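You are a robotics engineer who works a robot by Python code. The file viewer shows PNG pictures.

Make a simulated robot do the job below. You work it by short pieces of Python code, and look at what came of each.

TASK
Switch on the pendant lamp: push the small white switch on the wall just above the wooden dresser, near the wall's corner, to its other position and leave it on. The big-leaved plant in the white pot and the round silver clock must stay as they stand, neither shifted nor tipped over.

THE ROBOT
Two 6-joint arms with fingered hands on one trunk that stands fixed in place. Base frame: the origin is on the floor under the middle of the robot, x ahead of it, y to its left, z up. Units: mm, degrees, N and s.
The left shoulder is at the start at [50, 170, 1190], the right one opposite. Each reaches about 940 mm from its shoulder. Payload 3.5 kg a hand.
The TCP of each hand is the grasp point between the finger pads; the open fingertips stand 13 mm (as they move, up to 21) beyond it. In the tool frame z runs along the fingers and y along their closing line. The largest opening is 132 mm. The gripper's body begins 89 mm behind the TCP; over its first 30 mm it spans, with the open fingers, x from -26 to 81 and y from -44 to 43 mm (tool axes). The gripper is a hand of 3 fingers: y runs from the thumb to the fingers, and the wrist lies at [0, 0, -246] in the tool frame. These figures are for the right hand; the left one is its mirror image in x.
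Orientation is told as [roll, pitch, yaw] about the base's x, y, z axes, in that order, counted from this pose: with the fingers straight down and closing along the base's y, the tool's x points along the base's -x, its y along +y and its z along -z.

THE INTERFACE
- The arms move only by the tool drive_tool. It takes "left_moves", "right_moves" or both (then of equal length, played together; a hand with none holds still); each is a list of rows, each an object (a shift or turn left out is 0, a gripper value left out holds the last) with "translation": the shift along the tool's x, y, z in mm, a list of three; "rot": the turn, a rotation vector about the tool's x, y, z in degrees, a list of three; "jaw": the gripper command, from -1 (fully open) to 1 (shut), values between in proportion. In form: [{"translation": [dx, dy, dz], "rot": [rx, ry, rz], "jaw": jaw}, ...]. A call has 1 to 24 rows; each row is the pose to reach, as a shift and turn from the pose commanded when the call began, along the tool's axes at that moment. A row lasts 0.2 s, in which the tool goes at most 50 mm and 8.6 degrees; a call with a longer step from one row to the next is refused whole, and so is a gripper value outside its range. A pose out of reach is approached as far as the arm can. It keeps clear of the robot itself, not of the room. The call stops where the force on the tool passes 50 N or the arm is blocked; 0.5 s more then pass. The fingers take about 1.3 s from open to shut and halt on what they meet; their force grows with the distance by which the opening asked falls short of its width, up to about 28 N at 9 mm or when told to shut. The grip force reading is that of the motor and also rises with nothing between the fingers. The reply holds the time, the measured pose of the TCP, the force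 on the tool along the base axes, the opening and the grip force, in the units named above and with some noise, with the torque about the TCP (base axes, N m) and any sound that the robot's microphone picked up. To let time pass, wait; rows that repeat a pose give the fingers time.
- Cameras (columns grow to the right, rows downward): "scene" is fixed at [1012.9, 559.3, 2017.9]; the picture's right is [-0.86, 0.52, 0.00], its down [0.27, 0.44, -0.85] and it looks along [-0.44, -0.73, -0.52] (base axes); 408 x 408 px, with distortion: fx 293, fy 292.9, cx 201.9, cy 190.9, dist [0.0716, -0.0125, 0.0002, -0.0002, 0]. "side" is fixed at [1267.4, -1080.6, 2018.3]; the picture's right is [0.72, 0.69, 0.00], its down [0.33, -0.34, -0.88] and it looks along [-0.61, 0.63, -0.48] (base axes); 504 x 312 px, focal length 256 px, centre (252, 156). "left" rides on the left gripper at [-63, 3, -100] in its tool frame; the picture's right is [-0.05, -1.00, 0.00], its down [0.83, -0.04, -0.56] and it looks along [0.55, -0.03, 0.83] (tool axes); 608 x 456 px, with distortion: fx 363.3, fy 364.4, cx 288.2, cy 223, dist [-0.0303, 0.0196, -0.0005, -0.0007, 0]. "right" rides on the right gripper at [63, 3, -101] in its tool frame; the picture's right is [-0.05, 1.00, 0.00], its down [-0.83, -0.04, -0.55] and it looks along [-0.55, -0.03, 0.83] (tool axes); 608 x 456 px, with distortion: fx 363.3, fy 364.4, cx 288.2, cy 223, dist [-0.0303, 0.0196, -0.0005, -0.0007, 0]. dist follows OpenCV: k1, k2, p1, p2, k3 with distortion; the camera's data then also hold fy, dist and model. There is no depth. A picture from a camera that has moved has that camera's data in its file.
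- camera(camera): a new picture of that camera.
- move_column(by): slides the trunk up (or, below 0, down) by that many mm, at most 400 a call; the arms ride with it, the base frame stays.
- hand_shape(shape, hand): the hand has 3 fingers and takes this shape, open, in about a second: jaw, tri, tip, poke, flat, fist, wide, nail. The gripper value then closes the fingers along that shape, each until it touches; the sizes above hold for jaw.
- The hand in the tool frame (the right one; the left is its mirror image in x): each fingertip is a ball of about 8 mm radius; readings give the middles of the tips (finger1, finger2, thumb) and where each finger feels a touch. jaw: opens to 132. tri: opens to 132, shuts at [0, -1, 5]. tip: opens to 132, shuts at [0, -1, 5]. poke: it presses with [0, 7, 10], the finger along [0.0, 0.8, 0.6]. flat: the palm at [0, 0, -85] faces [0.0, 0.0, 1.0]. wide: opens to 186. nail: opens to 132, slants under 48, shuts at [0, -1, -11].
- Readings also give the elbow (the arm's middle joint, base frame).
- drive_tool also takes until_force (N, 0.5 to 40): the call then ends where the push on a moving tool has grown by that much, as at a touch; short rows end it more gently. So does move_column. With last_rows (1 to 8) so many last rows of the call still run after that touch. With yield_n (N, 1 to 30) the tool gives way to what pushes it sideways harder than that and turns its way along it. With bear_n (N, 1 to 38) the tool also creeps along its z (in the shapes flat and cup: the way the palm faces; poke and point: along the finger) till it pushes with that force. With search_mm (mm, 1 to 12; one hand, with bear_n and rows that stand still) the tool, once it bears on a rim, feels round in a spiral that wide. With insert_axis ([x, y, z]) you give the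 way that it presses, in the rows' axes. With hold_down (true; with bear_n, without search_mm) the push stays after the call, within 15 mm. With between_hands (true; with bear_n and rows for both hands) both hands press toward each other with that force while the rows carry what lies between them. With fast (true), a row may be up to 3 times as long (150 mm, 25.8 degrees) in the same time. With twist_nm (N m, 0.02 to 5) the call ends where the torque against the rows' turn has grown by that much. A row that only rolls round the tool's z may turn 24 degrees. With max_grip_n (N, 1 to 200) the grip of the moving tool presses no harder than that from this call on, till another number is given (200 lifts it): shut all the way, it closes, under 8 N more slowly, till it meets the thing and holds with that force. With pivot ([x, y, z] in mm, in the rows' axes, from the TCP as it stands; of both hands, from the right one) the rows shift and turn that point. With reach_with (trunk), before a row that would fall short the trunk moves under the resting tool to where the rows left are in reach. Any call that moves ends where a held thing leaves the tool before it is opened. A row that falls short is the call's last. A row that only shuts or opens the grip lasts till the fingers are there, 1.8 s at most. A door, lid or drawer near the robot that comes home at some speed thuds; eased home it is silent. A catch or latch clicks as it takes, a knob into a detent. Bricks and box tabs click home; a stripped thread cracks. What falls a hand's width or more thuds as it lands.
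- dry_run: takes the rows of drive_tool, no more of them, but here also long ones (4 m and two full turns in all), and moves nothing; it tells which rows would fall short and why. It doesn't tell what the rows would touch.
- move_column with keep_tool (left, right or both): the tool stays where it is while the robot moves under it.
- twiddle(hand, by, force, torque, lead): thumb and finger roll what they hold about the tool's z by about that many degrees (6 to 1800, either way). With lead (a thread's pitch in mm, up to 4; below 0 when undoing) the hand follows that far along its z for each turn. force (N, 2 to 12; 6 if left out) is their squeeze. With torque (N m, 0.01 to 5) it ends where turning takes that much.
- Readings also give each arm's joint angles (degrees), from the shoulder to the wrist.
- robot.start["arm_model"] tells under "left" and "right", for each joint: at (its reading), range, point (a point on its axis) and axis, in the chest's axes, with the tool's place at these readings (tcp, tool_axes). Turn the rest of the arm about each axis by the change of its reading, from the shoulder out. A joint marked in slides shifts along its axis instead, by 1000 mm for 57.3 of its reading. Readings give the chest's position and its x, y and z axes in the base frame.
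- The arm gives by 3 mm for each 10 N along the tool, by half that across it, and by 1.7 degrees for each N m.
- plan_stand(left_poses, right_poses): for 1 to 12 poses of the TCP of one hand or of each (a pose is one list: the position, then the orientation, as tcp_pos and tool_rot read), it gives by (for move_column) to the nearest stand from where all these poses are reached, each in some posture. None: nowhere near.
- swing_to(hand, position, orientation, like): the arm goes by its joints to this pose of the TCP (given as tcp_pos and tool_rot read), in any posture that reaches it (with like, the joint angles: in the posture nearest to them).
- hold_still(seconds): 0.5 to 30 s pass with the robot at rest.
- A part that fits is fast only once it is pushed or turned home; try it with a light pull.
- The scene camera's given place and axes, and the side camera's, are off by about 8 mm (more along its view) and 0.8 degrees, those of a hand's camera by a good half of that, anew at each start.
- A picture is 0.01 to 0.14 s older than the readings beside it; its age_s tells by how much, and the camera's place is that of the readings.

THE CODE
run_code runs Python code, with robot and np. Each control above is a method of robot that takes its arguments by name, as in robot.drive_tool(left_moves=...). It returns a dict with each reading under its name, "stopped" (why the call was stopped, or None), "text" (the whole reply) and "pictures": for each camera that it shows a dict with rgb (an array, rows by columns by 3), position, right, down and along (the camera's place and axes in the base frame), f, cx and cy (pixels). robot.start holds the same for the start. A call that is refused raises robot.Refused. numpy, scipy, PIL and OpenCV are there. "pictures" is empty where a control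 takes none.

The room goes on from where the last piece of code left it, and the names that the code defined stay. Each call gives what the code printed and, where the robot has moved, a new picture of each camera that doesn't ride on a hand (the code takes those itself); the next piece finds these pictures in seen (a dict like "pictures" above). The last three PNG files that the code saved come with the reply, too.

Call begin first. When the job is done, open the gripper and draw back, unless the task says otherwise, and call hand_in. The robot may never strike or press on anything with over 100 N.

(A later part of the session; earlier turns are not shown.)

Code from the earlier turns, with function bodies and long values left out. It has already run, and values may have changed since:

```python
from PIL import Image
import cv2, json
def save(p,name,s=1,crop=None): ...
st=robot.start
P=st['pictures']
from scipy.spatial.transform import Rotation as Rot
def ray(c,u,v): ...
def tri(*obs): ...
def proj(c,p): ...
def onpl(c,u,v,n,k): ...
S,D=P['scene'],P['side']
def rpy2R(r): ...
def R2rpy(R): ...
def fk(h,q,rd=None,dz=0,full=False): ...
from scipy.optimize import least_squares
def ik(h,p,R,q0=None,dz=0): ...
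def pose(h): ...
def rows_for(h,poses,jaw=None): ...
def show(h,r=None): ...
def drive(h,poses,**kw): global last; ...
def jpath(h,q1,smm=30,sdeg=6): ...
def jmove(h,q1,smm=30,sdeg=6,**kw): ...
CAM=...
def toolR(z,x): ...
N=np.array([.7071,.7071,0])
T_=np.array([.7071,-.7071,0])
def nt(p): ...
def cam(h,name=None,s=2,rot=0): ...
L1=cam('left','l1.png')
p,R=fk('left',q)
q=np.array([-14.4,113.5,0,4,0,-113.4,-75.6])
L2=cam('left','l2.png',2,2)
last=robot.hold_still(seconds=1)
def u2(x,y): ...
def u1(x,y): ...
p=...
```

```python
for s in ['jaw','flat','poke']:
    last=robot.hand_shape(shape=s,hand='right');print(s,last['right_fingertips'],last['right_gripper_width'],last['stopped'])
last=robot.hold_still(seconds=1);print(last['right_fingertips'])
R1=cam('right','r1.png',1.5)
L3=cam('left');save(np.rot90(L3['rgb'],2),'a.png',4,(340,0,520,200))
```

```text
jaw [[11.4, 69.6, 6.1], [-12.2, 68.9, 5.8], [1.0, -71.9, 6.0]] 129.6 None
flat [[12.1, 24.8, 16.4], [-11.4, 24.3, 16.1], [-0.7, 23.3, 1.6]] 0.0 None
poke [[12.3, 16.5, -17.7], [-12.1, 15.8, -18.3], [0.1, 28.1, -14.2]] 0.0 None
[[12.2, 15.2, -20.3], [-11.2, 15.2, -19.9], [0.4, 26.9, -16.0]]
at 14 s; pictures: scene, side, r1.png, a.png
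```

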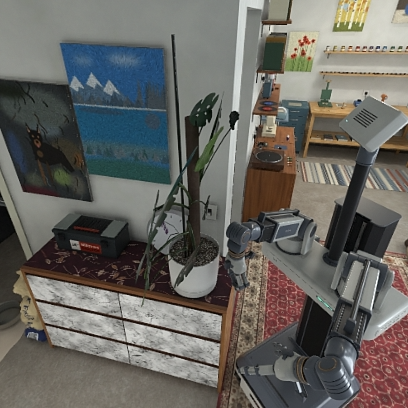

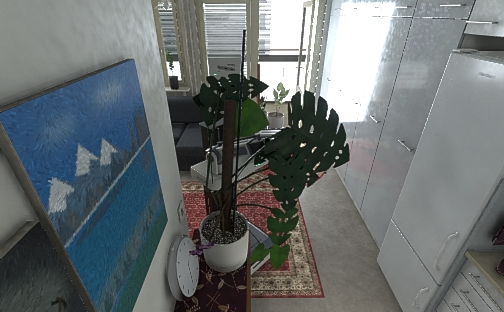

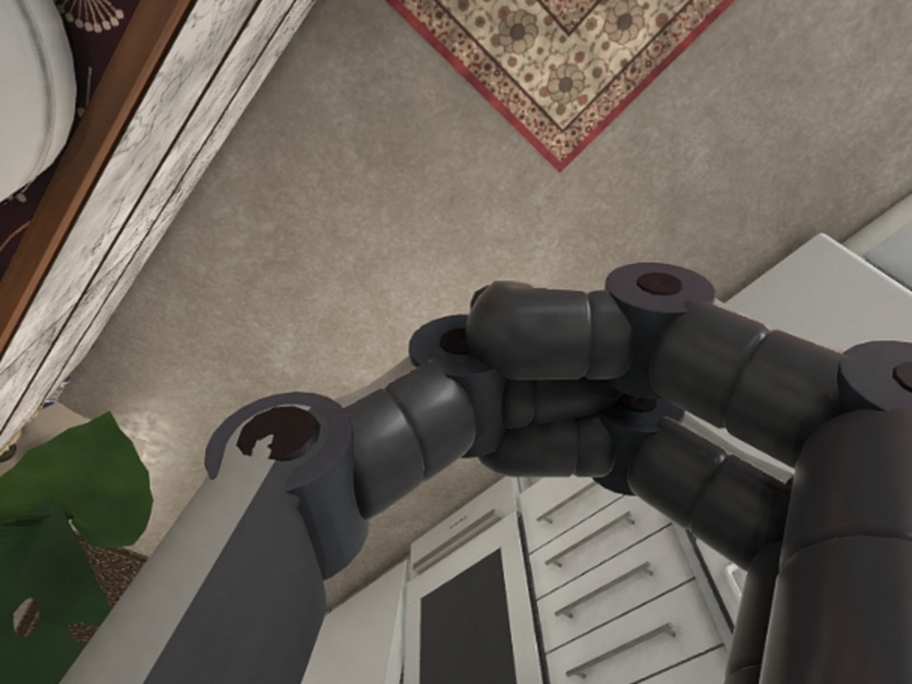

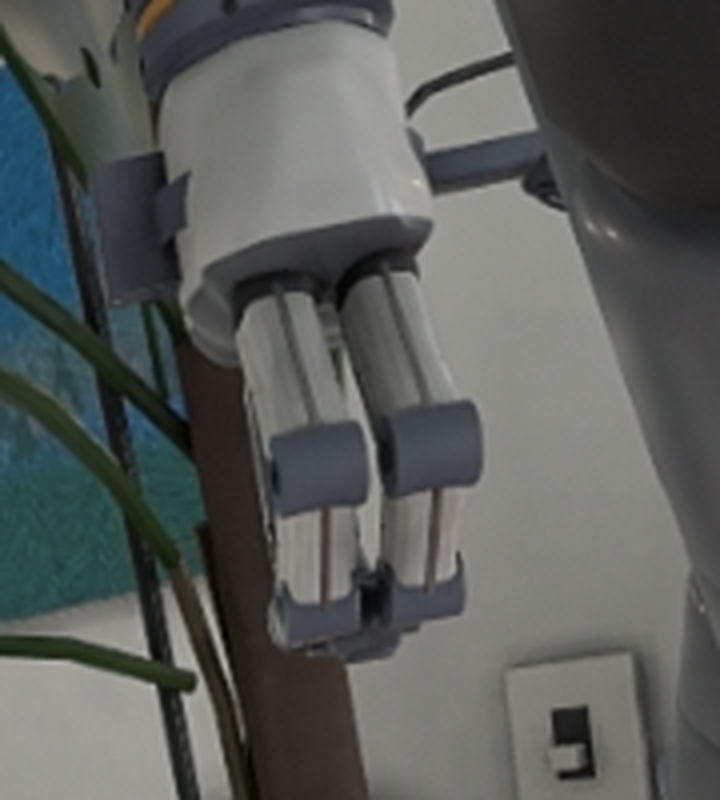

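```python
last=robot.hand_shape(shape='jaw',hand='right')
last=robot.drive_tool(right_moves=[{'jaw':0.25}]*3);print(last['right_fingertips'],last['right_gripper_width'])
S2=seen['scene']
rimS=[(150+x/8-.5,180+y/8-.5) for x,y in [(150,570),(555,550),(420,428),(380,695),(250,672),(500,648),(510,470),(190,495)]]
rimD=[(150+x/8-.5,170+y/8-.5) for x,y in [(395,480),(795,455),(600,597),(540,325),(720,555),(450,565),(720,355)]]
rim2=[u2(*a) for a in [(722,497),(985,467),(850,507),(900,452),(780,510),(940,492)]]
rim1=[u1(*a) for a in [(308,422),(580,380),(450,367),(380,443),(520,360),(360,390)]]
th=np.linspace(0,2*np.pi,2000)
def f(x):
    c=np.stack([x[0]+x[3]*np.cos(th),x[1]+x[3]*np.sin(th),x[2]+0*th],1);o=[]
    for cm,pts in[(S,rimS),(D,rimD),(L2,rim2),(L1,rim1)]:
        pp=proj(cm,c)
        o+=[np.min(np.linalg.norm(pp-np.array(a),axis=1)) for a in pts]
    return np.array(o)
s=least_squares(f,[447,-430,990,125],diff_step=1e-3);print(s.x,nt(s.x[:3]),s.fun)
POT=s.x
for z in (1000,1100,1200,1300):
    # pole centre lines
    def line(cm,a,b):
        o,d1=ray(cm,*a);_,d2=ray(cm,*b);n=np.cross(d1,d2);return n,n@o
    n1,k1=line(L1,u1(443,420),u1(528,820));n2,k2=line(D,(683/3,660/3),(689/3,320/3))
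    p=np.linalg.solve([n1,n2,[0,0,1]],[k1,k2,z]);print('pole',p,nt(p))
for uv in [(787,735),(830,705)]:
    p=onpl(S,uv[0]/3,uv[1]/3,[0,0,1],1050);print('chest plate',p,nt(p))
R1=cam('right','r1.png',1.5)
```

```text
[[12.3, 32.6, 5.4], [-12.1, 31.8, 5.4], [0.5, -33.9, 4.1]] 49.7
[ 441.6 -427.8  990.9  128.8] [  9.8 614.8 990.9] [4.4 3.9 2.3 1.4 2.4 1.1 3.6 0.9 3.9 0.5 3.5 4.8 4.1 0.1 1.5 1.6 1.8 0.2 0.3 0.3 1.2 1.6 0.3 0.4 0.3 1.1 0.5]
pole [ 438.2 -414.9 1000. ] [  16.5  603.3 1000. ]
pole [ 441.5 -409.9 1100. ] [  22.3  602.  1100. ]
pole [ 444.7 -404.9 1200. ] [  28.1  600.8 1200. ]
pole [ 447.9 -400.  1300. ] [  33.9  599.5 1300. ]
chest plate [ 199.8 -218.1 1050. ] [ -13.   295.5 1050. ]
chest plate [  87.5 -238.3 1050. ] [-106.6  230.4 1050. ]
at 18 s; pictures: scene, side, r1.png
```

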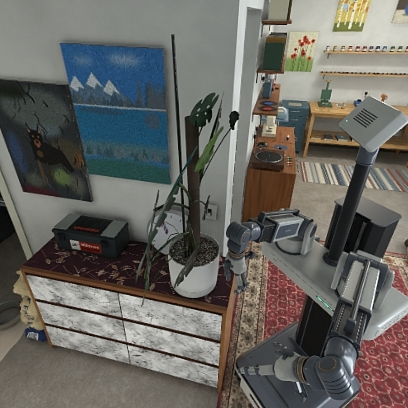

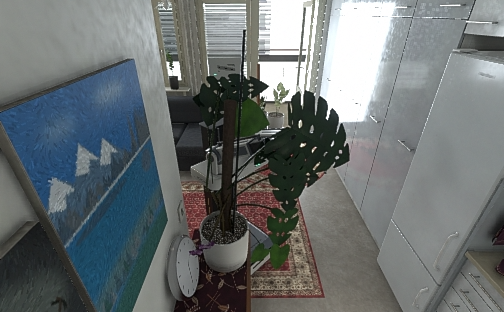

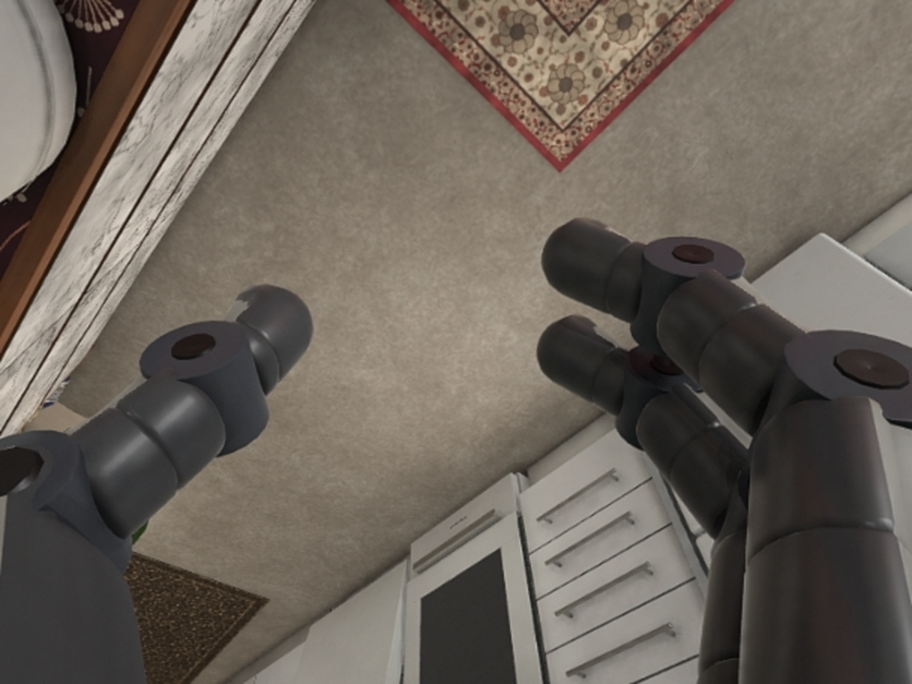

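```python
def tool_pt(c,u,v,xpl,h='right',rd=None):
    rd=rd or last;p=np.array(rd[h+'_tcp_pos']);R=rpy2R(rd[h+'_tool_rot'])
    o,d=ray(c,u,v);o=R.T@(o-p);d=R.T@d
    return o+d*(xpl-o[0])/d[0]
print('half',tool_pt(R1,693/1.5,253/1.5,22),tool_pt(R1,872/1.5,368/1.5,22),tool_pt(R1,580/1.5,258/1.5,12))
print('open',tool_pt(P['right'],848/1.5,257/1.5,22,rd=st),tool_pt(P['right'],785/1.5,248/1.5,12,rd=st))
last=robot.drive_tool(right_moves=[{'jaw':-1}]*3);print(last['right_fingertips'])
def frnt(n,t,z): return n*N+t*T_+np.array([0,0,z])
WALLN=-228
SPH=[((12,74,5),8),((-12,74,5),8),((0,-75,4),8),((12,72,-15),11),((-12,72,-15),11),((0,-72,-15),11),((12,66,-45),13),((-12,66,-45),13),((0,-66,-45),13),((0,45,-70),26),((0,-45,-70),16),((0,0,-105),48),((0,0,-150),45),((0,0,-200),50),((0,0,-246),60),((63,3,-105),28)]
def clear(q,dz=0,h='right'):
    p,R,pts=fk(h,q,dz=dz,full=True)
    sp=[(p+R@np.array(a,float),r) for a,r in SPH]
    sp+=[(pts[1]+(pts[5]-pts[1])*s,70) for s in(.3,.5,.7)]
    out={}
    def mn(k,v): out[k]=min(out.get(k,1e9),v)
    for c,r in sp:
        n,t,z=nt(c)
        dr=np.hypot(*(c[:2]-POT[:2]))-POT[3];mn('pot',np.hypot(max(dr,0),max(z-POT[2],0))-r)
        mn('pole',np.hypot(n-22,t-602)-30-r)
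        mn('wall',np.hypot(max(n-WALLN,0),max(470-t,0))-r)
        mn('casing',np.hypot(max(n-WALLN-20,0),max(450-t,0,t-520))-r)
        mn('dresser',np.linalg.norm([max(n-160,0),max(405-t,0),max(z-790,0)])-r)
        mn('clock',np.linalg.norm([max(n+130,0),max(680-t,0),max(z-1060,0)])-r)
        mn('leaf',np.linalg.norm(c-[500,-264,1358])-90-r)
    return {k:int(v) for k,v in out.items()}
TIP=np.array([12,74,5.])
def handR(ang,tilt,roll):
    a,b,c=np.radians([ang,tilt,roll])
    zh=-N*np.sin(a)+T_*np.cos(a);z=zh*np.cos(b)-np.array([0,0,np.sin(b)])
    Rb=toolR(z,[0,0,1])   # x up, y to wall side
    return Rb@Rot.from_rotvec([0,0,c]).as_matrix()
for ang,tilt,roll in [(40,8,45),(42,10,45),(44,10,45),(42,14,45),(42,10,-45)]:
    R=handR(ang,tilt,roll);p=frnt(-208,595,1048)-R@TIP
    w=p-246*R[:,2];r=np.hypot(w[0]-51,w[1]+170);dz=w[2]-1190-np.sqrt(max(424**2-r*r,0))
    q,e=ik('right',p,R,[30,133,0,1,-50,-90,0],dz=dz)
    print(ang,tilt,roll,'y',R[:,1],'w',nt(w),round(r),round(dz),q,round(e,1),clear(q,dz))
```

```text
half [ 22.   42.5 -19.5] [ 22.   50.7 -50.9] [12.  29.5  0.6]
open [ 22.   65.2 -24.6] [12.  71.7 -0.2]
[[12.3, 74.2, 5.2], [-12.1, 74.5, 4.7], [0.0, -75.2, 3.8]]
40 8 45 y [-0.7  0.  -0.7] w [  -5.6  448.3 1126.3] 302 -361 [ 30.1 134.8   0.    0.2 -57.9 -72.2 172. ] 3.4 {'pot': 58, 'pole': 47, 'wall': 10, 'casing': 39, 'dresser': 136, 'clock': 68, 'leaf': 153}
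42 10 45 y [-0.7  0.1 -0.7] w [  -2.5  457.6 1134.8] 312 -342 [ 30.7 133.7   0.    0.2 -57.2 -74.  172. ] 10.8 {'pot': 64, 'pole': 46, 'wall': 7, 'casing': 37, 'dresser': 146, 'clock': 70, 'leaf': 142}
44 10 45 y [-0.7  0.1 -0.7] w [   2.2  464.9 1134.8] 320 -333 [ 31.  133.    0.    0.2 -57.8 -74.7 172. ] 19.3 {'pot': 69, 'pole': 46, 'wall': 3, 'casing': 35, 'dresser': 151, 'clock': 72, 'leaf': 138}
42 14 45 y [-0.7  0.1 -0.7] w [  -6.9  462.6 1151.3] 316 -322 [ 31.7 132.8   0.    0.2 -54.3 -76.1 172. ] 9.4 {'pot': 65, 'pole': 45, 'wall': 7, 'casing': 38, 'dresser': 158, 'clock': 71, 'leaf': 132}
42 10 -45 y [-0.7 -0.2  0.7] w [  -3.   432.8 1031.7] 288 -469 [ 28.5 137.1   0.    0.2 -59.5 -77.1  81.5] 0.0 {'pot': -31, 'pole': 39, 'wall': 1, 'casing': 25, 'dresser': 70, 'clock': 28, 'leaf': 233}
at 19 s; pictures: scene, side
```

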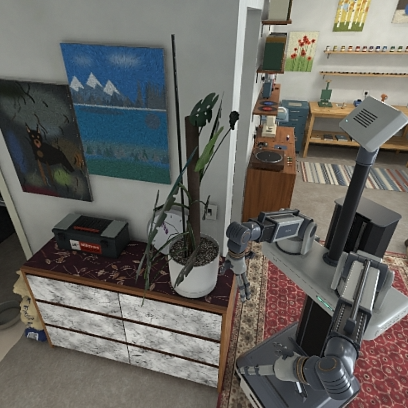

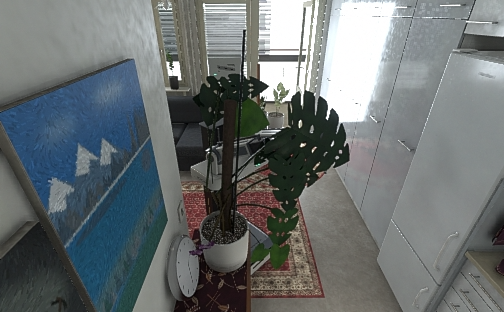

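```python
Rp=handR(40,11,35);pp=frnt(-208,595,1048)-Rp@TIP
for dz in(-345,-355,-365):
    q,e=ik('right',pp,Rp,[30,133,0,1,-50,-75,160],dz=dz);print(dz,q,round(e,1),clear(q,dz))
dz=-355
qF,e=ik('right',pp,Rp,[30,133,0,1,-50,-75,160],dz=dz)
q0=np.array(last['right_joint angles'])
for d in(0,-100,-200,-355):print(d,clear(q0,d))
qA=np.array([-20,130,0,0.8,-10,-100,100]);qB=np.array([-12,134.5,0,0.8,-68,-108,160])
for a,b in[(q0,qA),(qA,qB),(qB,qF)]:
    for s in np.linspace(0,1,6)[1:]:
        q=a+(b-a)*s;print(q,fk('right',q,dz=dz)[0],clear(q,dz))
    print()
```

```text
-345 [ 29.4 132.4   0.    0.  -57.5 -73.7 164.4] 0.5 {'pot': 56, 'pole': 37, 'wall': 12, 'casing': 42, 'dresser': 142, 'clock': 55, 'leaf': 147}
-355 [ 29.5 133.4   0.    0.4 -57.3 -74.2 163.5] 0.0 {'pot': 56, 'pole': 38, 'wall': 12, 'casing': 42, 'dresser': 137, 'clock': 55, 'leaf': 147}
-365 [ 29.5 134.4   0.    0.8 -57.  -74.7 162.7] 0.0 {'pot': 56, 'pole': 38, 'wall': 12, 'casing': 42, 'dresser': 133, 'clock': 55, 'leaf': 147}
0 {'pot': 210, 'pole': 229, 'wall': 286, 'casing': 258, 'dresser': 344, 'clock': 445, 'leaf': 56}
-100 {'pot': 163, 'pole': 229, 'wall': 286, 'casing': 258, 'dresser': 248, 'clock': 420, 'leaf': 68}
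-200 {'pot': 158, 'pole': 229, 'wall': 286, 'casing': 258, 'dresser': 158, 'clock': 404, 'leaf': 120}
-355 {'pot': 147, 'pole': 229, 'wall': 286, 'casing': 258, 'dresser': 78, 'clock': 403, 'leaf': 239}
[ -15.4  116.6    0.     3.2   -2.2 -110.4  -40.6] [488.4 -58.1 803.2] {'pot': 153, 'pole': 235, 'wall': 287, 'casing': 259, 'dresser': 63, 'clock': 408, 'leaf': 225}
[ -16.6  119.9    0.     2.6   -4.1 -107.8   -5.4] [491.1 -56.4 827. ] {'pot': 160, 'pole': 242, 'wall': 288, 'casing': 259, 'dresser': 87, 'clock': 412, 'leaf': 213}
[ -17.7  123.3    0.     2.    -6.1 -105.2   29.7] [492.6 -55.3 851.7] {'pot': 167, 'pole': 249, 'wall': 288, 'casing': 260, 'dresser': 135, 'clock': 416, 'leaf': 205}
[ -18.9  126.6    0.     1.4   -8.  -102.6   64.9] [492.5 -54.7 877.4] {'pot': 175, 'pole': 256, 'wall': 288, 'casing': 260, 'dresser': 156, 'clock': 420, 'leaf': 200}
[ -20.   130.     0.     0.8  -10.  -100.   100. ] [490.8 -54.7 903.6] {'pot': 162, 'pole': 243, 'wall': 288, 'casing': 260, 'dresser': 134, 'clock': 424, 'leaf': 198}

[ -18.4  130.9    0.     0.8  -21.6 -101.6  112. ] [ 493.6 -116.4  917.3] {'pot': 104, 'pole': 186, 'wall': 285, 'casing': 257, 'dresser': 119, 'clock': 386, 'leaf': 189}
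[ -16.8  131.8    0.     0.8  -33.2 -103.2  124. ] [ 486.  -175.9  937.4] {'pot': 47, 'pole': 129, 'wall': 282, 'casing': 254, 'dresser': 131, 'clock': 327, 'leaf': 180}
[ -15.2  132.7    0.     0.8  -44.8 -104.8  136. ] [ 468.2 -230.6  962.7] {'pot': 9, 'pole': 90, 'wall': 279, 'casing': 251, 'dresser': 151, 'clock': 281, 'leaf': 171}
[ -13.6  133.6    0.     0.8  -56.4 -106.4  148. ] [ 440.8 -278.2  991.8] {'pot': -3, 'pole': 80, 'wall': 263, 'casing': 243, 'dresser': 170, 'clock': 252, 'leaf': 154}
[ -12.   134.5    0.     0.8  -68.  -108.   160. ] [ 405.3 -316.8 1023.5] {'pot': 12, 'pole': 62, 'wall': 221, 'casing': 201, 'dresser': 170, 'clock': 239, 'leaf': 152}

[  -3.7  134.3    0.     0.7  -65.9 -101.2  160.7] [ 408.1 -367.9 1032.8] {'pot': -5, 'pole': 17, 'wall': 189, 'casing': 169, 'dresser': 161, 'clock': 191, 'leaf': 135}
[  4.6 134.1   0.    0.6 -63.7 -94.5 161.4] [ 403.  -419.3 1043.3] {'pot': 0, 'pole': -16, 'wall': 151, 'casing': 132, 'dresser': 153, 'clock': 146, 'leaf': 122}
[ 12.9 133.8   0.    0.5 -61.6 -87.7 162.1] [ 390.  -469.8 1054.8] {'pot': 9, 'pole': -24, 'wall': 108, 'casing': 98, 'dresser': 146, 'clock': 109, 'leaf': 120}
[ 21.2 133.6   0.    0.4 -59.4 -81.  162.8] [ 369.2 -518.1 1067.4] {'pot': 26, 'pole': 7, 'wall': 62, 'casing': 68, 'dresser': 141, 'clock': 72, 'leaf': 129}
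[ 29.5 133.4   0.    0.4 -57.3 -74.2 163.5] [ 341.  -563.2 1081. ] {'pot': 56, 'pole': 38, 'wall': 12, 'casing': 42, 'dresser': 137, 'clock': 55, 'leaf': 147}
at 19 s; pictures: none, as the robot has not moved
```

```python
def qfor(yaw,pitch,ext,R,dz,q0=[0,0,0,0,-70,-100,160]):
    q=np.array(q0,float);q[:4]=[yaw,pitch,0,ext]
    def f(x):
        qq=q.copy();qq[4:]=x;return Rot.from_matrix(fk('right',qq,dz=dz)[1]@R.T).as_rotvec()
    q[4:]=least_squares(f,q[4:]).x;return q
dz=-355
W=[q0,np.array([-40,130,0,0.8,-10,-100,100])]
for yaw,ang,roll in[(-40,22,20),(-25,36,25),(-10,47,30),(5,51,32),(15,48,35),(23,44,35)]:
    W.append(qfor(yaw,134.5,0.5,handR(ang,11,roll),dz))
W.append(qF)
for a,b in zip(W,W[1:]):
    cs=[clear(a+(b-a)*s,dz) for s in np.linspace(0,1,8)]
    p,R=fk('right',b,dz=dz)
    print(b,p,'tip',nt(p+R@TIP),{k:min(c[k] for c in cs) for k in cs[0]})
```

```text
[ -40.   130.     0.     0.8  -10.  -100.   100. ] [424.8  88.9 903.6] tip [350.  311.2 908.8] {'pot': 147, 'pole': 229, 'wall': 286, 'casing': 258, 'dresser': 77, 'clock': 403, 'leaf': 239}
[ -40.   134.5    0.     0.5  -93.9 -109.8  156.5] [ 379.1 -196.2 1088.6] tip [  60.2  381.2 1073.9] {'pot': 111, 'pole': 179, 'wall': 293, 'casing': 268, 'dresser': 169, 'clock': 346, 'leaf': 167}
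[ -25.   134.5    0.     0.5  -93.2 -109.1  161.5] [ 365.3 -279.7 1088.6] tip [   1.5  414.5 1067.6] {'pot': 80, 'pole': 93, 'wall': 228, 'casing': 204, 'dresser': 186, 'clock': 288, 'leaf': 146}
[ -10.   134.5    0.     0.5  -90.4 -106.2  166.6] [ 343.  -358.7 1088.6] tip [ -58.8  444.8 1061.6] {'pot': 59, 'pole': 12, 'wall': 163, 'casing': 141, 'dresser': 168, 'clock': 203, 'leaf': 143}
[  5.  134.5   0.    0.5 -82.8 -98.4 168.1] [ 329.6 -437.2 1088.6] tip [-119.1  488.1 1059.2] {'pot': 52, 'pole': 0, 'wall': 100, 'casing': 80, 'dresser': 154, 'clock': 127, 'leaf': 123}
[ 15.  134.5   0.    0.5 -73.8 -89.3 169.2] [ 333.  -490.7 1088.6] tip [-155.7  531.4 1055.7] {'pot': 49, 'pole': 8, 'wall': 64, 'casing': 45, 'dresser': 146, 'clock': 88, 'leaf': 120}
[ 23.  134.5   0.    0.5 -65.1 -81.3 166.2] [ 336.  -531.3 1088.7] tip [-185.8  565.4 1055.7] {'pot': 50, 'pole': 24, 'wall': 34, 'casing': 38, 'dresser': 142, 'clock': 68, 'leaf': 121}
[ 29.5 133.4   0.    0.4 -57.3 -74.2 163.5] [ 341.  -563.2 1081. ] tip [-208.  595. 1048.] {'pot': 54, 'pole': 30, 'wall': 12, 'casing': 38, 'dresser': 137, 'clock': 55, 'leaf': 130}
at 19 s; pictures: none, as the robot has not moved
```

```python
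SPH_OPEN=list(SPH)
SPH_SHUT=[((12,15,5),8),((-12,15,5),8),((0,-15,4),8),((12,30,-18),11),((-12,30,-18),11),((0,-30,-18),11),((12,44,-48),13),((-12,44,-48),13),((0,-44,-48),13),((0,0,-70),48)]+SPH_OPEN[11:]
SPH=SPH_SHUT
W=[q0,np.array([-40,130,0,0.8,-10,-100,100])]
for yaw,ang,roll in[(-40,26,20),(-25,41,25),(-10,53,28),(5,56,30),(15,52,32),(23,46,35)]:
    W.append(qfor(yaw,134.5,0.5,handR(ang,11,roll),dz))
W.append(qF)
for a,b in zip(W,W[1:]):
    cs=[clear(a+(b-a)*s,dz) for s in np.linspace(0,1,8)]
    p,R=fk('right',b,dz=dz)
    print(b,p,'tip',nt(p+R@TIP),{k:min(c[k] for c in cs) for k in cs[0]})
last=robot.drive_tool(right_moves=[{'jaw':0.8}]*3)
jmove('left',[38,118,0,9,50,-104,165.])
jmove('right',[-25,113.5,0,2,0,-113,-60])
last=robot.move_column(by=-355);show('right');show('left')
```

```text
[ -40.   130.     0.     0.8  -10.  -100.   100. ] [424.8  88.9 903.6] tip [350.  311.2 908.8] {'pot': 147, 'pole': 229, 'wall': 286, 'casing': 258, 'dresser': 102, 'clock': 403, 'leaf': 239}
[ -40.   134.5    0.     0.5  -96.9 -112.6  156.2] [ 363.3 -202.2 1088.6] tip [  46.7  369.6 1073.9] {'pot': 123, 'pole': 179, 'wall': 315, 'casing': 287, 'dresser': 186, 'clock': 354, 'leaf': 182}
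[ -25.   134.5    0.     0.5  -96.9 -112.6  161.2] [ 344.3 -282.1 1088.6] tip [ -11.1  396.4 1067.6] {'pot': 85, 'pole': 111, 'wall': 248, 'casing': 226, 'dresser': 186, 'clock': 282, 'leaf': 164}
[ -10.   134.5    0.     0.5  -94.7 -110.5  164.4] [ 317.8 -356.5 1088.6] tip [ -70.3  420.3 1064. ] {'pot': 74, 'pole': 74, 'wall': 176, 'casing': 156, 'dresser': 168, 'clock': 212, 'leaf': 155}
[   5.   134.5    0.     0.5  -86.2 -102.   166.5] [ 308.8 -434.1 1088.6] tip [-127.7  467.1 1061.6] {'pot': 63, 'pole': 44, 'wall': 116, 'casing': 96, 'dresser': 154, 'clock': 143, 'leaf': 123}
[ 15.  134.5   0.    0.5 -76.6 -92.1 167. ] [ 316.2 -489.2 1088.7] tip [-164.4  514.7 1059.2] {'pot': 63, 'pole': 36, 'wall': 81, 'casing': 70, 'dresser': 146, 'clock': 96, 'leaf': 120}
[ 23.  134.5   0.    0.5 -66.6 -82.6 166.8] [ 327.5 -531.3 1088.7] tip [-190.1  557.8 1055.7] {'pot': 62, 'pole': 33, 'wall': 58, 'casing': 60, 'dresser': 142, 'clock': 62, 'leaf': 121}
[ 29.5 133.4   0.    0.4 -57.3 -74.2 163.5] [ 341.  -563.2 1081. ] tip [-208.  595. 1048.] {'pot': 55, 'pole': 35, 'wall': 44, 'casing': 56, 'dresser': 137, 'clock': 32, 'leaf': 130}
t 24.6 stop None left [ 582.   352.8 1295.2] [-36.2  35.1  82.2] F [0.5, 0.8, -0.2] q [38.1, 117.4, 0.0, 8.9, 50.2, -103.5, 164.7] chest z 1193.2
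t 25.7 stop None right [ 430.5    7.6 1123.9] [ 0.3 -0.8 -5. ] F [-0.2, 0.1, 0.0] q [-25.0, 113.1, 0.0, 1.8, -0.2, -112.3, -60.1] chest z 1191.9
t 30.8 stop None right [431.6   7.  769.3] [ 0.3 -0.6 -5. ] F [0.0, 1.0, 0.0] q [-24.8, 112.9, 0.0, 1.8, 0.0, -112.2, -60.2] chest z 841.9
t 30.8 stop None left [581.3 351.9 938.9] [-36.2  35.1  82.2] F [-0.1, -0.2, 0.4] q [38.0, 117.3, 0.0, 8.8, 50.1, -103.3, 164.6] chest z 841.9
at 31 s; pictures: scene, side
```

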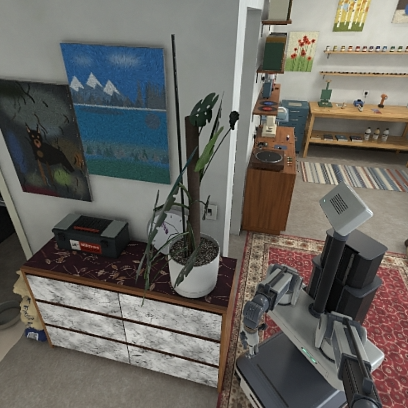

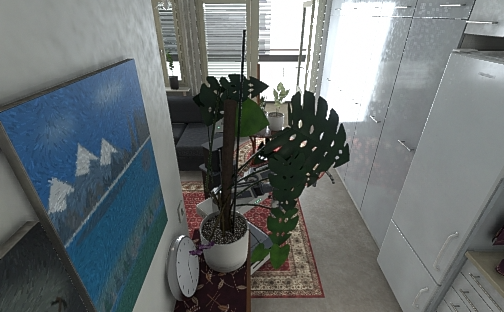

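```python
S3=seen['scene'];D3=seen['side']
jmove('right',W[1],sdeg=7.5)
if not last['stopped']: jmove('right',W[2])
R2=cam('right','r2.png',2)
```

```text
t 35.6 stop None right [422.   88.5 908.2] [   2.7   31.2 -153.4] F [-0.2, 0.3, -0.4] q [-40.0, 130.2, 0.0, 0.6, -9.7, -100.1, 99.9] chest z 841.9
t 40.4 stop None right [ 358.4 -200.4 1091.6] [-60.4  67.3  46.4] F [-0.5, -0.6, -0.1] q [-40.4, 134.5, 0.0, 0.3, -97.4, -113.1, 156.0] chest z 841.8
at 40 s; pictures: scene, side, r2.png
```

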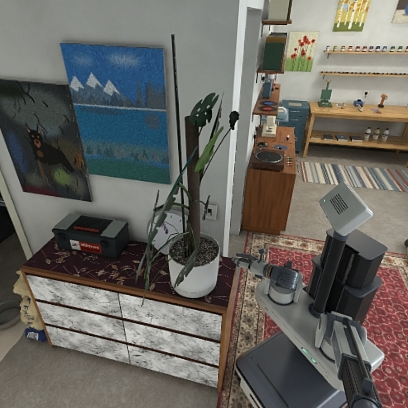

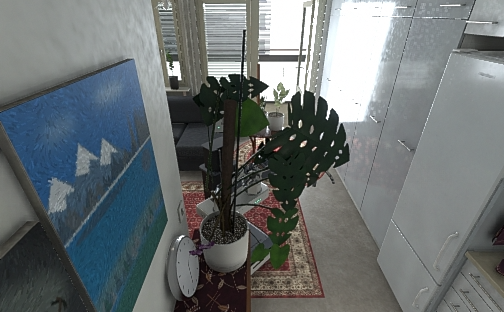

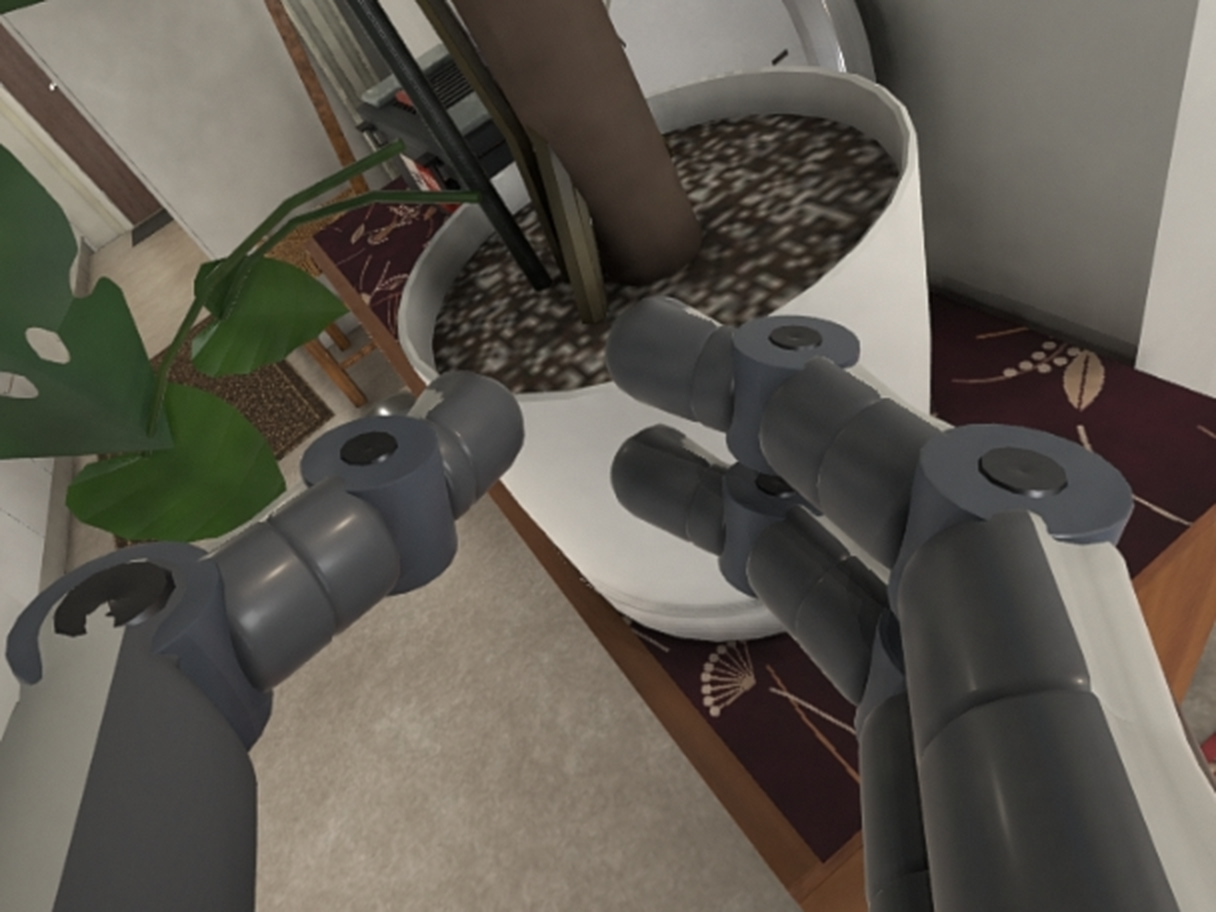

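```python
def overlay(c,name,pts,s=2,rot=0):
    im=cv2.resize(np.ascontiguousarray(c['rgb']),None,fx=s,fy=s,interpolation=cv2.INTER_CUBIC)
    pts=np.array(pts);pts=pts[(pts-c['position'])@c['along']>20]
    for u,v in proj(c,pts):
        if abs(u)<5e3 and abs(v)<5e3: cv2.circle(im,(int((u+.5)*s),int((v+.5)*s)),2,(255,0,0),-1)
    Image.fromarray(np.rot90(im,rot)).save(name)
def model():
    t=np.linspace(0,2*np.pi,40)
    a=[[POT[0]+POT[3]*np.cos(x),POT[1]+POT[3]*np.sin(x),POT[2]] for x in t]
    a+=[frnt(16.5+(z-1000)*.058,603,z) for z in range(980,1300,20)]
    a+=[frnt(-212,595,1064)]
    return np.array(a)
overlay(R2,'a.png',model(),1.5)
jmove('right',W[3],smm=20,until_force=6);R3=cam('right')
if not last['stopped']:
    jmove('right',W[4],smm=20,until_force=6);R4=cam('right');overlay(R4,'b.png',model())
L4=cam('left');overlay(L4,'c.png',model(),2,2)
```

```text
t 44.2 stop None right [ 341.9 -283.7 1093.4] [-66.   63.   25.4] F [0.0, 0.2, 0.2] q [-24.8, 134.6, 0.0, 0.3, -97.1, -112.4, 161.2] chest z 841.8
t 47.8 stop None right [ 315.8 -356.7 1092.4] [-67.2  59.9  12.2] F [0.8, 0.1, 0.1] q [-10.1, 134.7, 0.0, 0.3, -94.5, -110.6, 164.3] chest z 841.8
at 48 s; pictures: scene, side, a.png, b.png, c.png
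```

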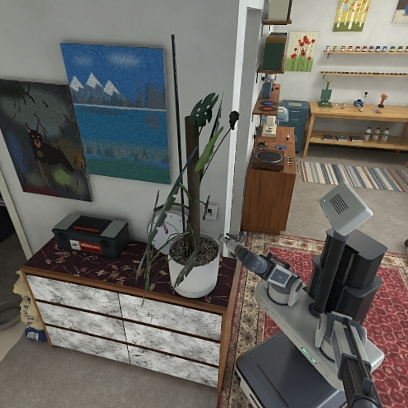

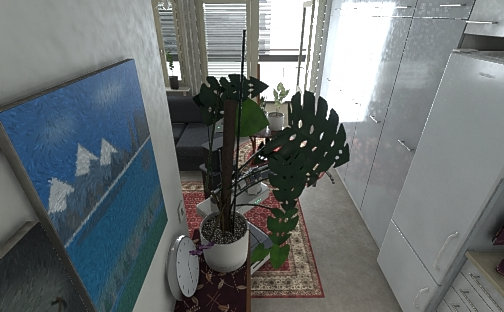

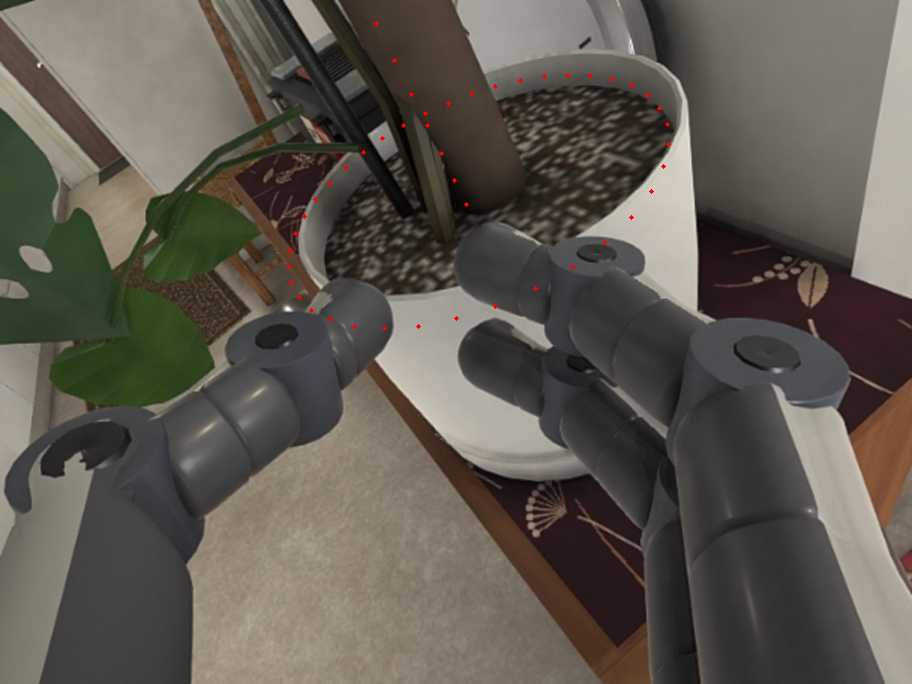

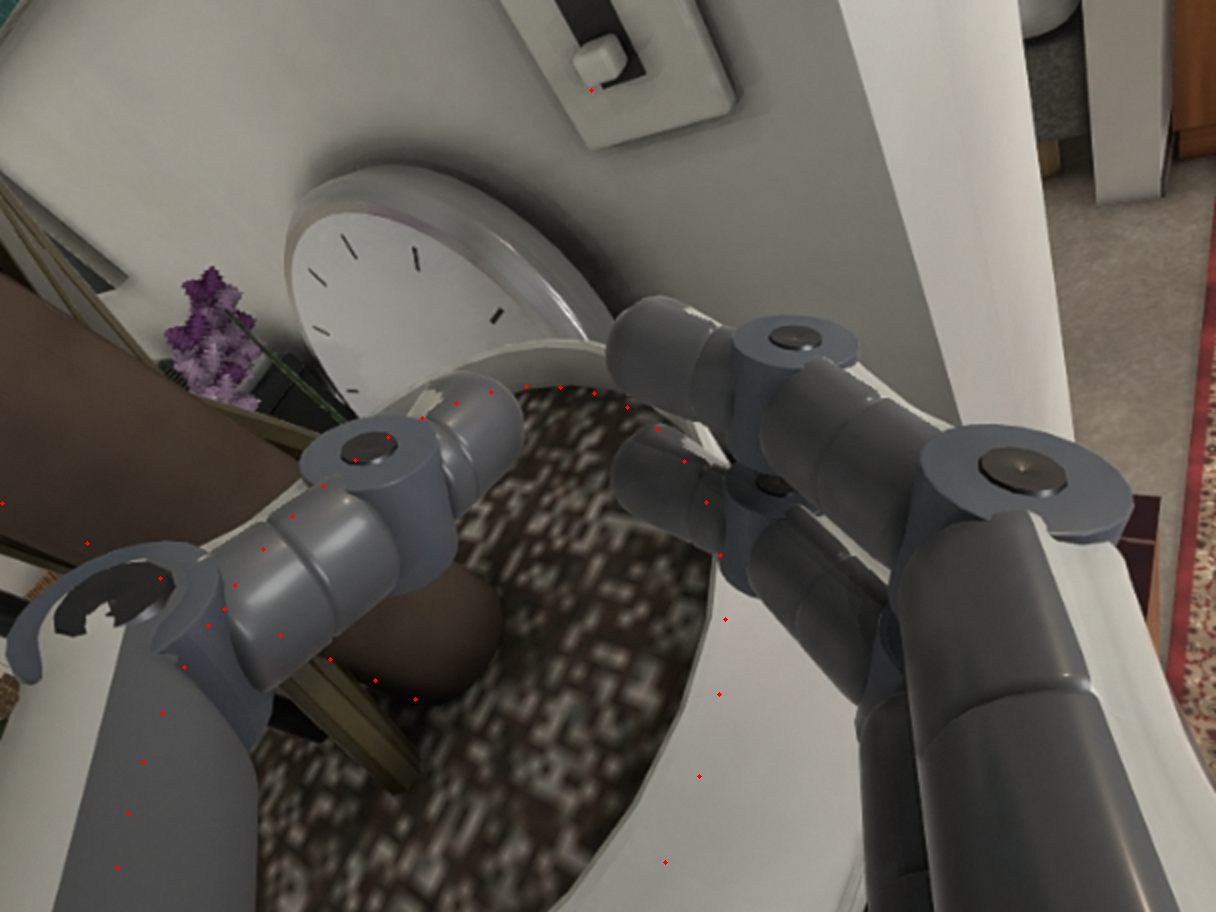

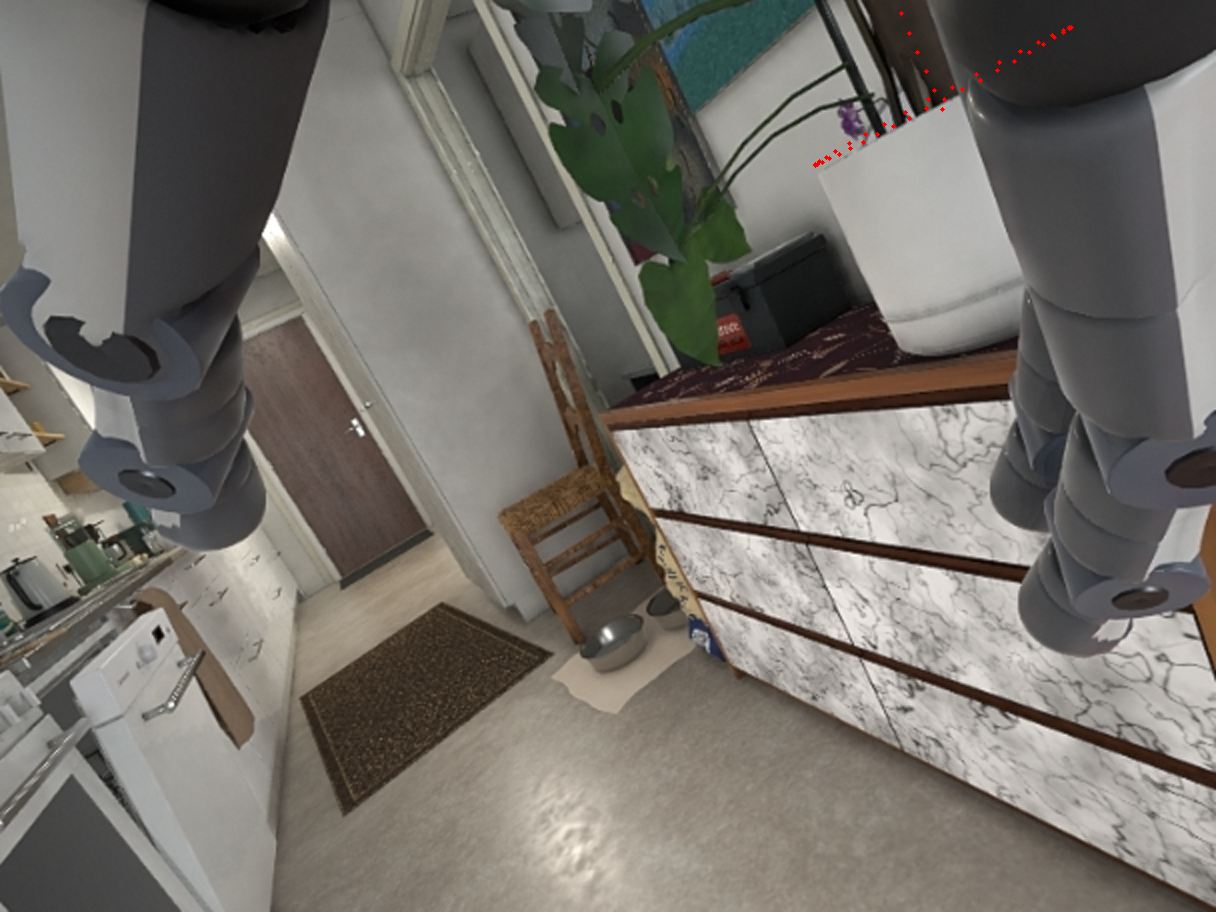

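```python
R=toolR([0.0,-0.83,0.56],[0,0,-1]);w=np.array([430,420,1010.]);p=w+246*R[:,2]
q,e=ik('left',p,R,[31,110,0,3,100,-100,0]);print(q,e,p,R@CAM['left'][1])
for a in jpath('left',q)[::5]:print(a[0])
if e<1:
    jmove('left',q,sdeg=7.5)
    L5=cam('left');overlay(L5,'c.png',model(),2)
# right: tilt up in place so the switch is nearer the picture's middle
qv=qfor(-10,134.5,0.5,handR(53,-8,28),0);print(qv,clear(qv))
jmove('right',qv,smm=20,until_force=6);R5=cam('right','a.png')
save(R3,'b.png',2)
```

```text
[  33.3  110.5    0.     3.9  134.6 -103.3   36.5] 3.176746826529319e-13 [ 430.   216.1 1147.6] [-0. -1.  0.]
[578.9 339.6 943.3]
[572.  287.3 973.9]
[ 554.5  246.2 1011.2]
[ 527.9  218.5 1051.9]
[ 493.9  205.7 1092.3]
[ 454.9  207.9 1128.9]
t 52.8 stop None left [ 429.1  215.6 1149. ] [-179.7  -56.2   90. ] F [0.1, -0.6, -0.5] q [33.5, 110.7, 0.0, 3.8, 134.5, -103.3, 36.6] chest z 841.9
[ -10.   134.5    0.     0.5 -108.4  -96.9  161.1] {'pot': 132, 'pole': 77, 'wall': 174, 'casing': 153, 'dresser': 171, 'clock': 235, 'leaf': 123}
t 56.5 stop None right [ 316.2 -357.9 1173.6] [-106.2   61.1  -22. ] F [0.6, -0.2, 0.3] q [-10.1, 134.7, 0.0, 0.4, -108.2, -97.0, 160.9] chest z 841.9
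at 57 s; pictures: scene, side, c.png, a.png, b.png
```

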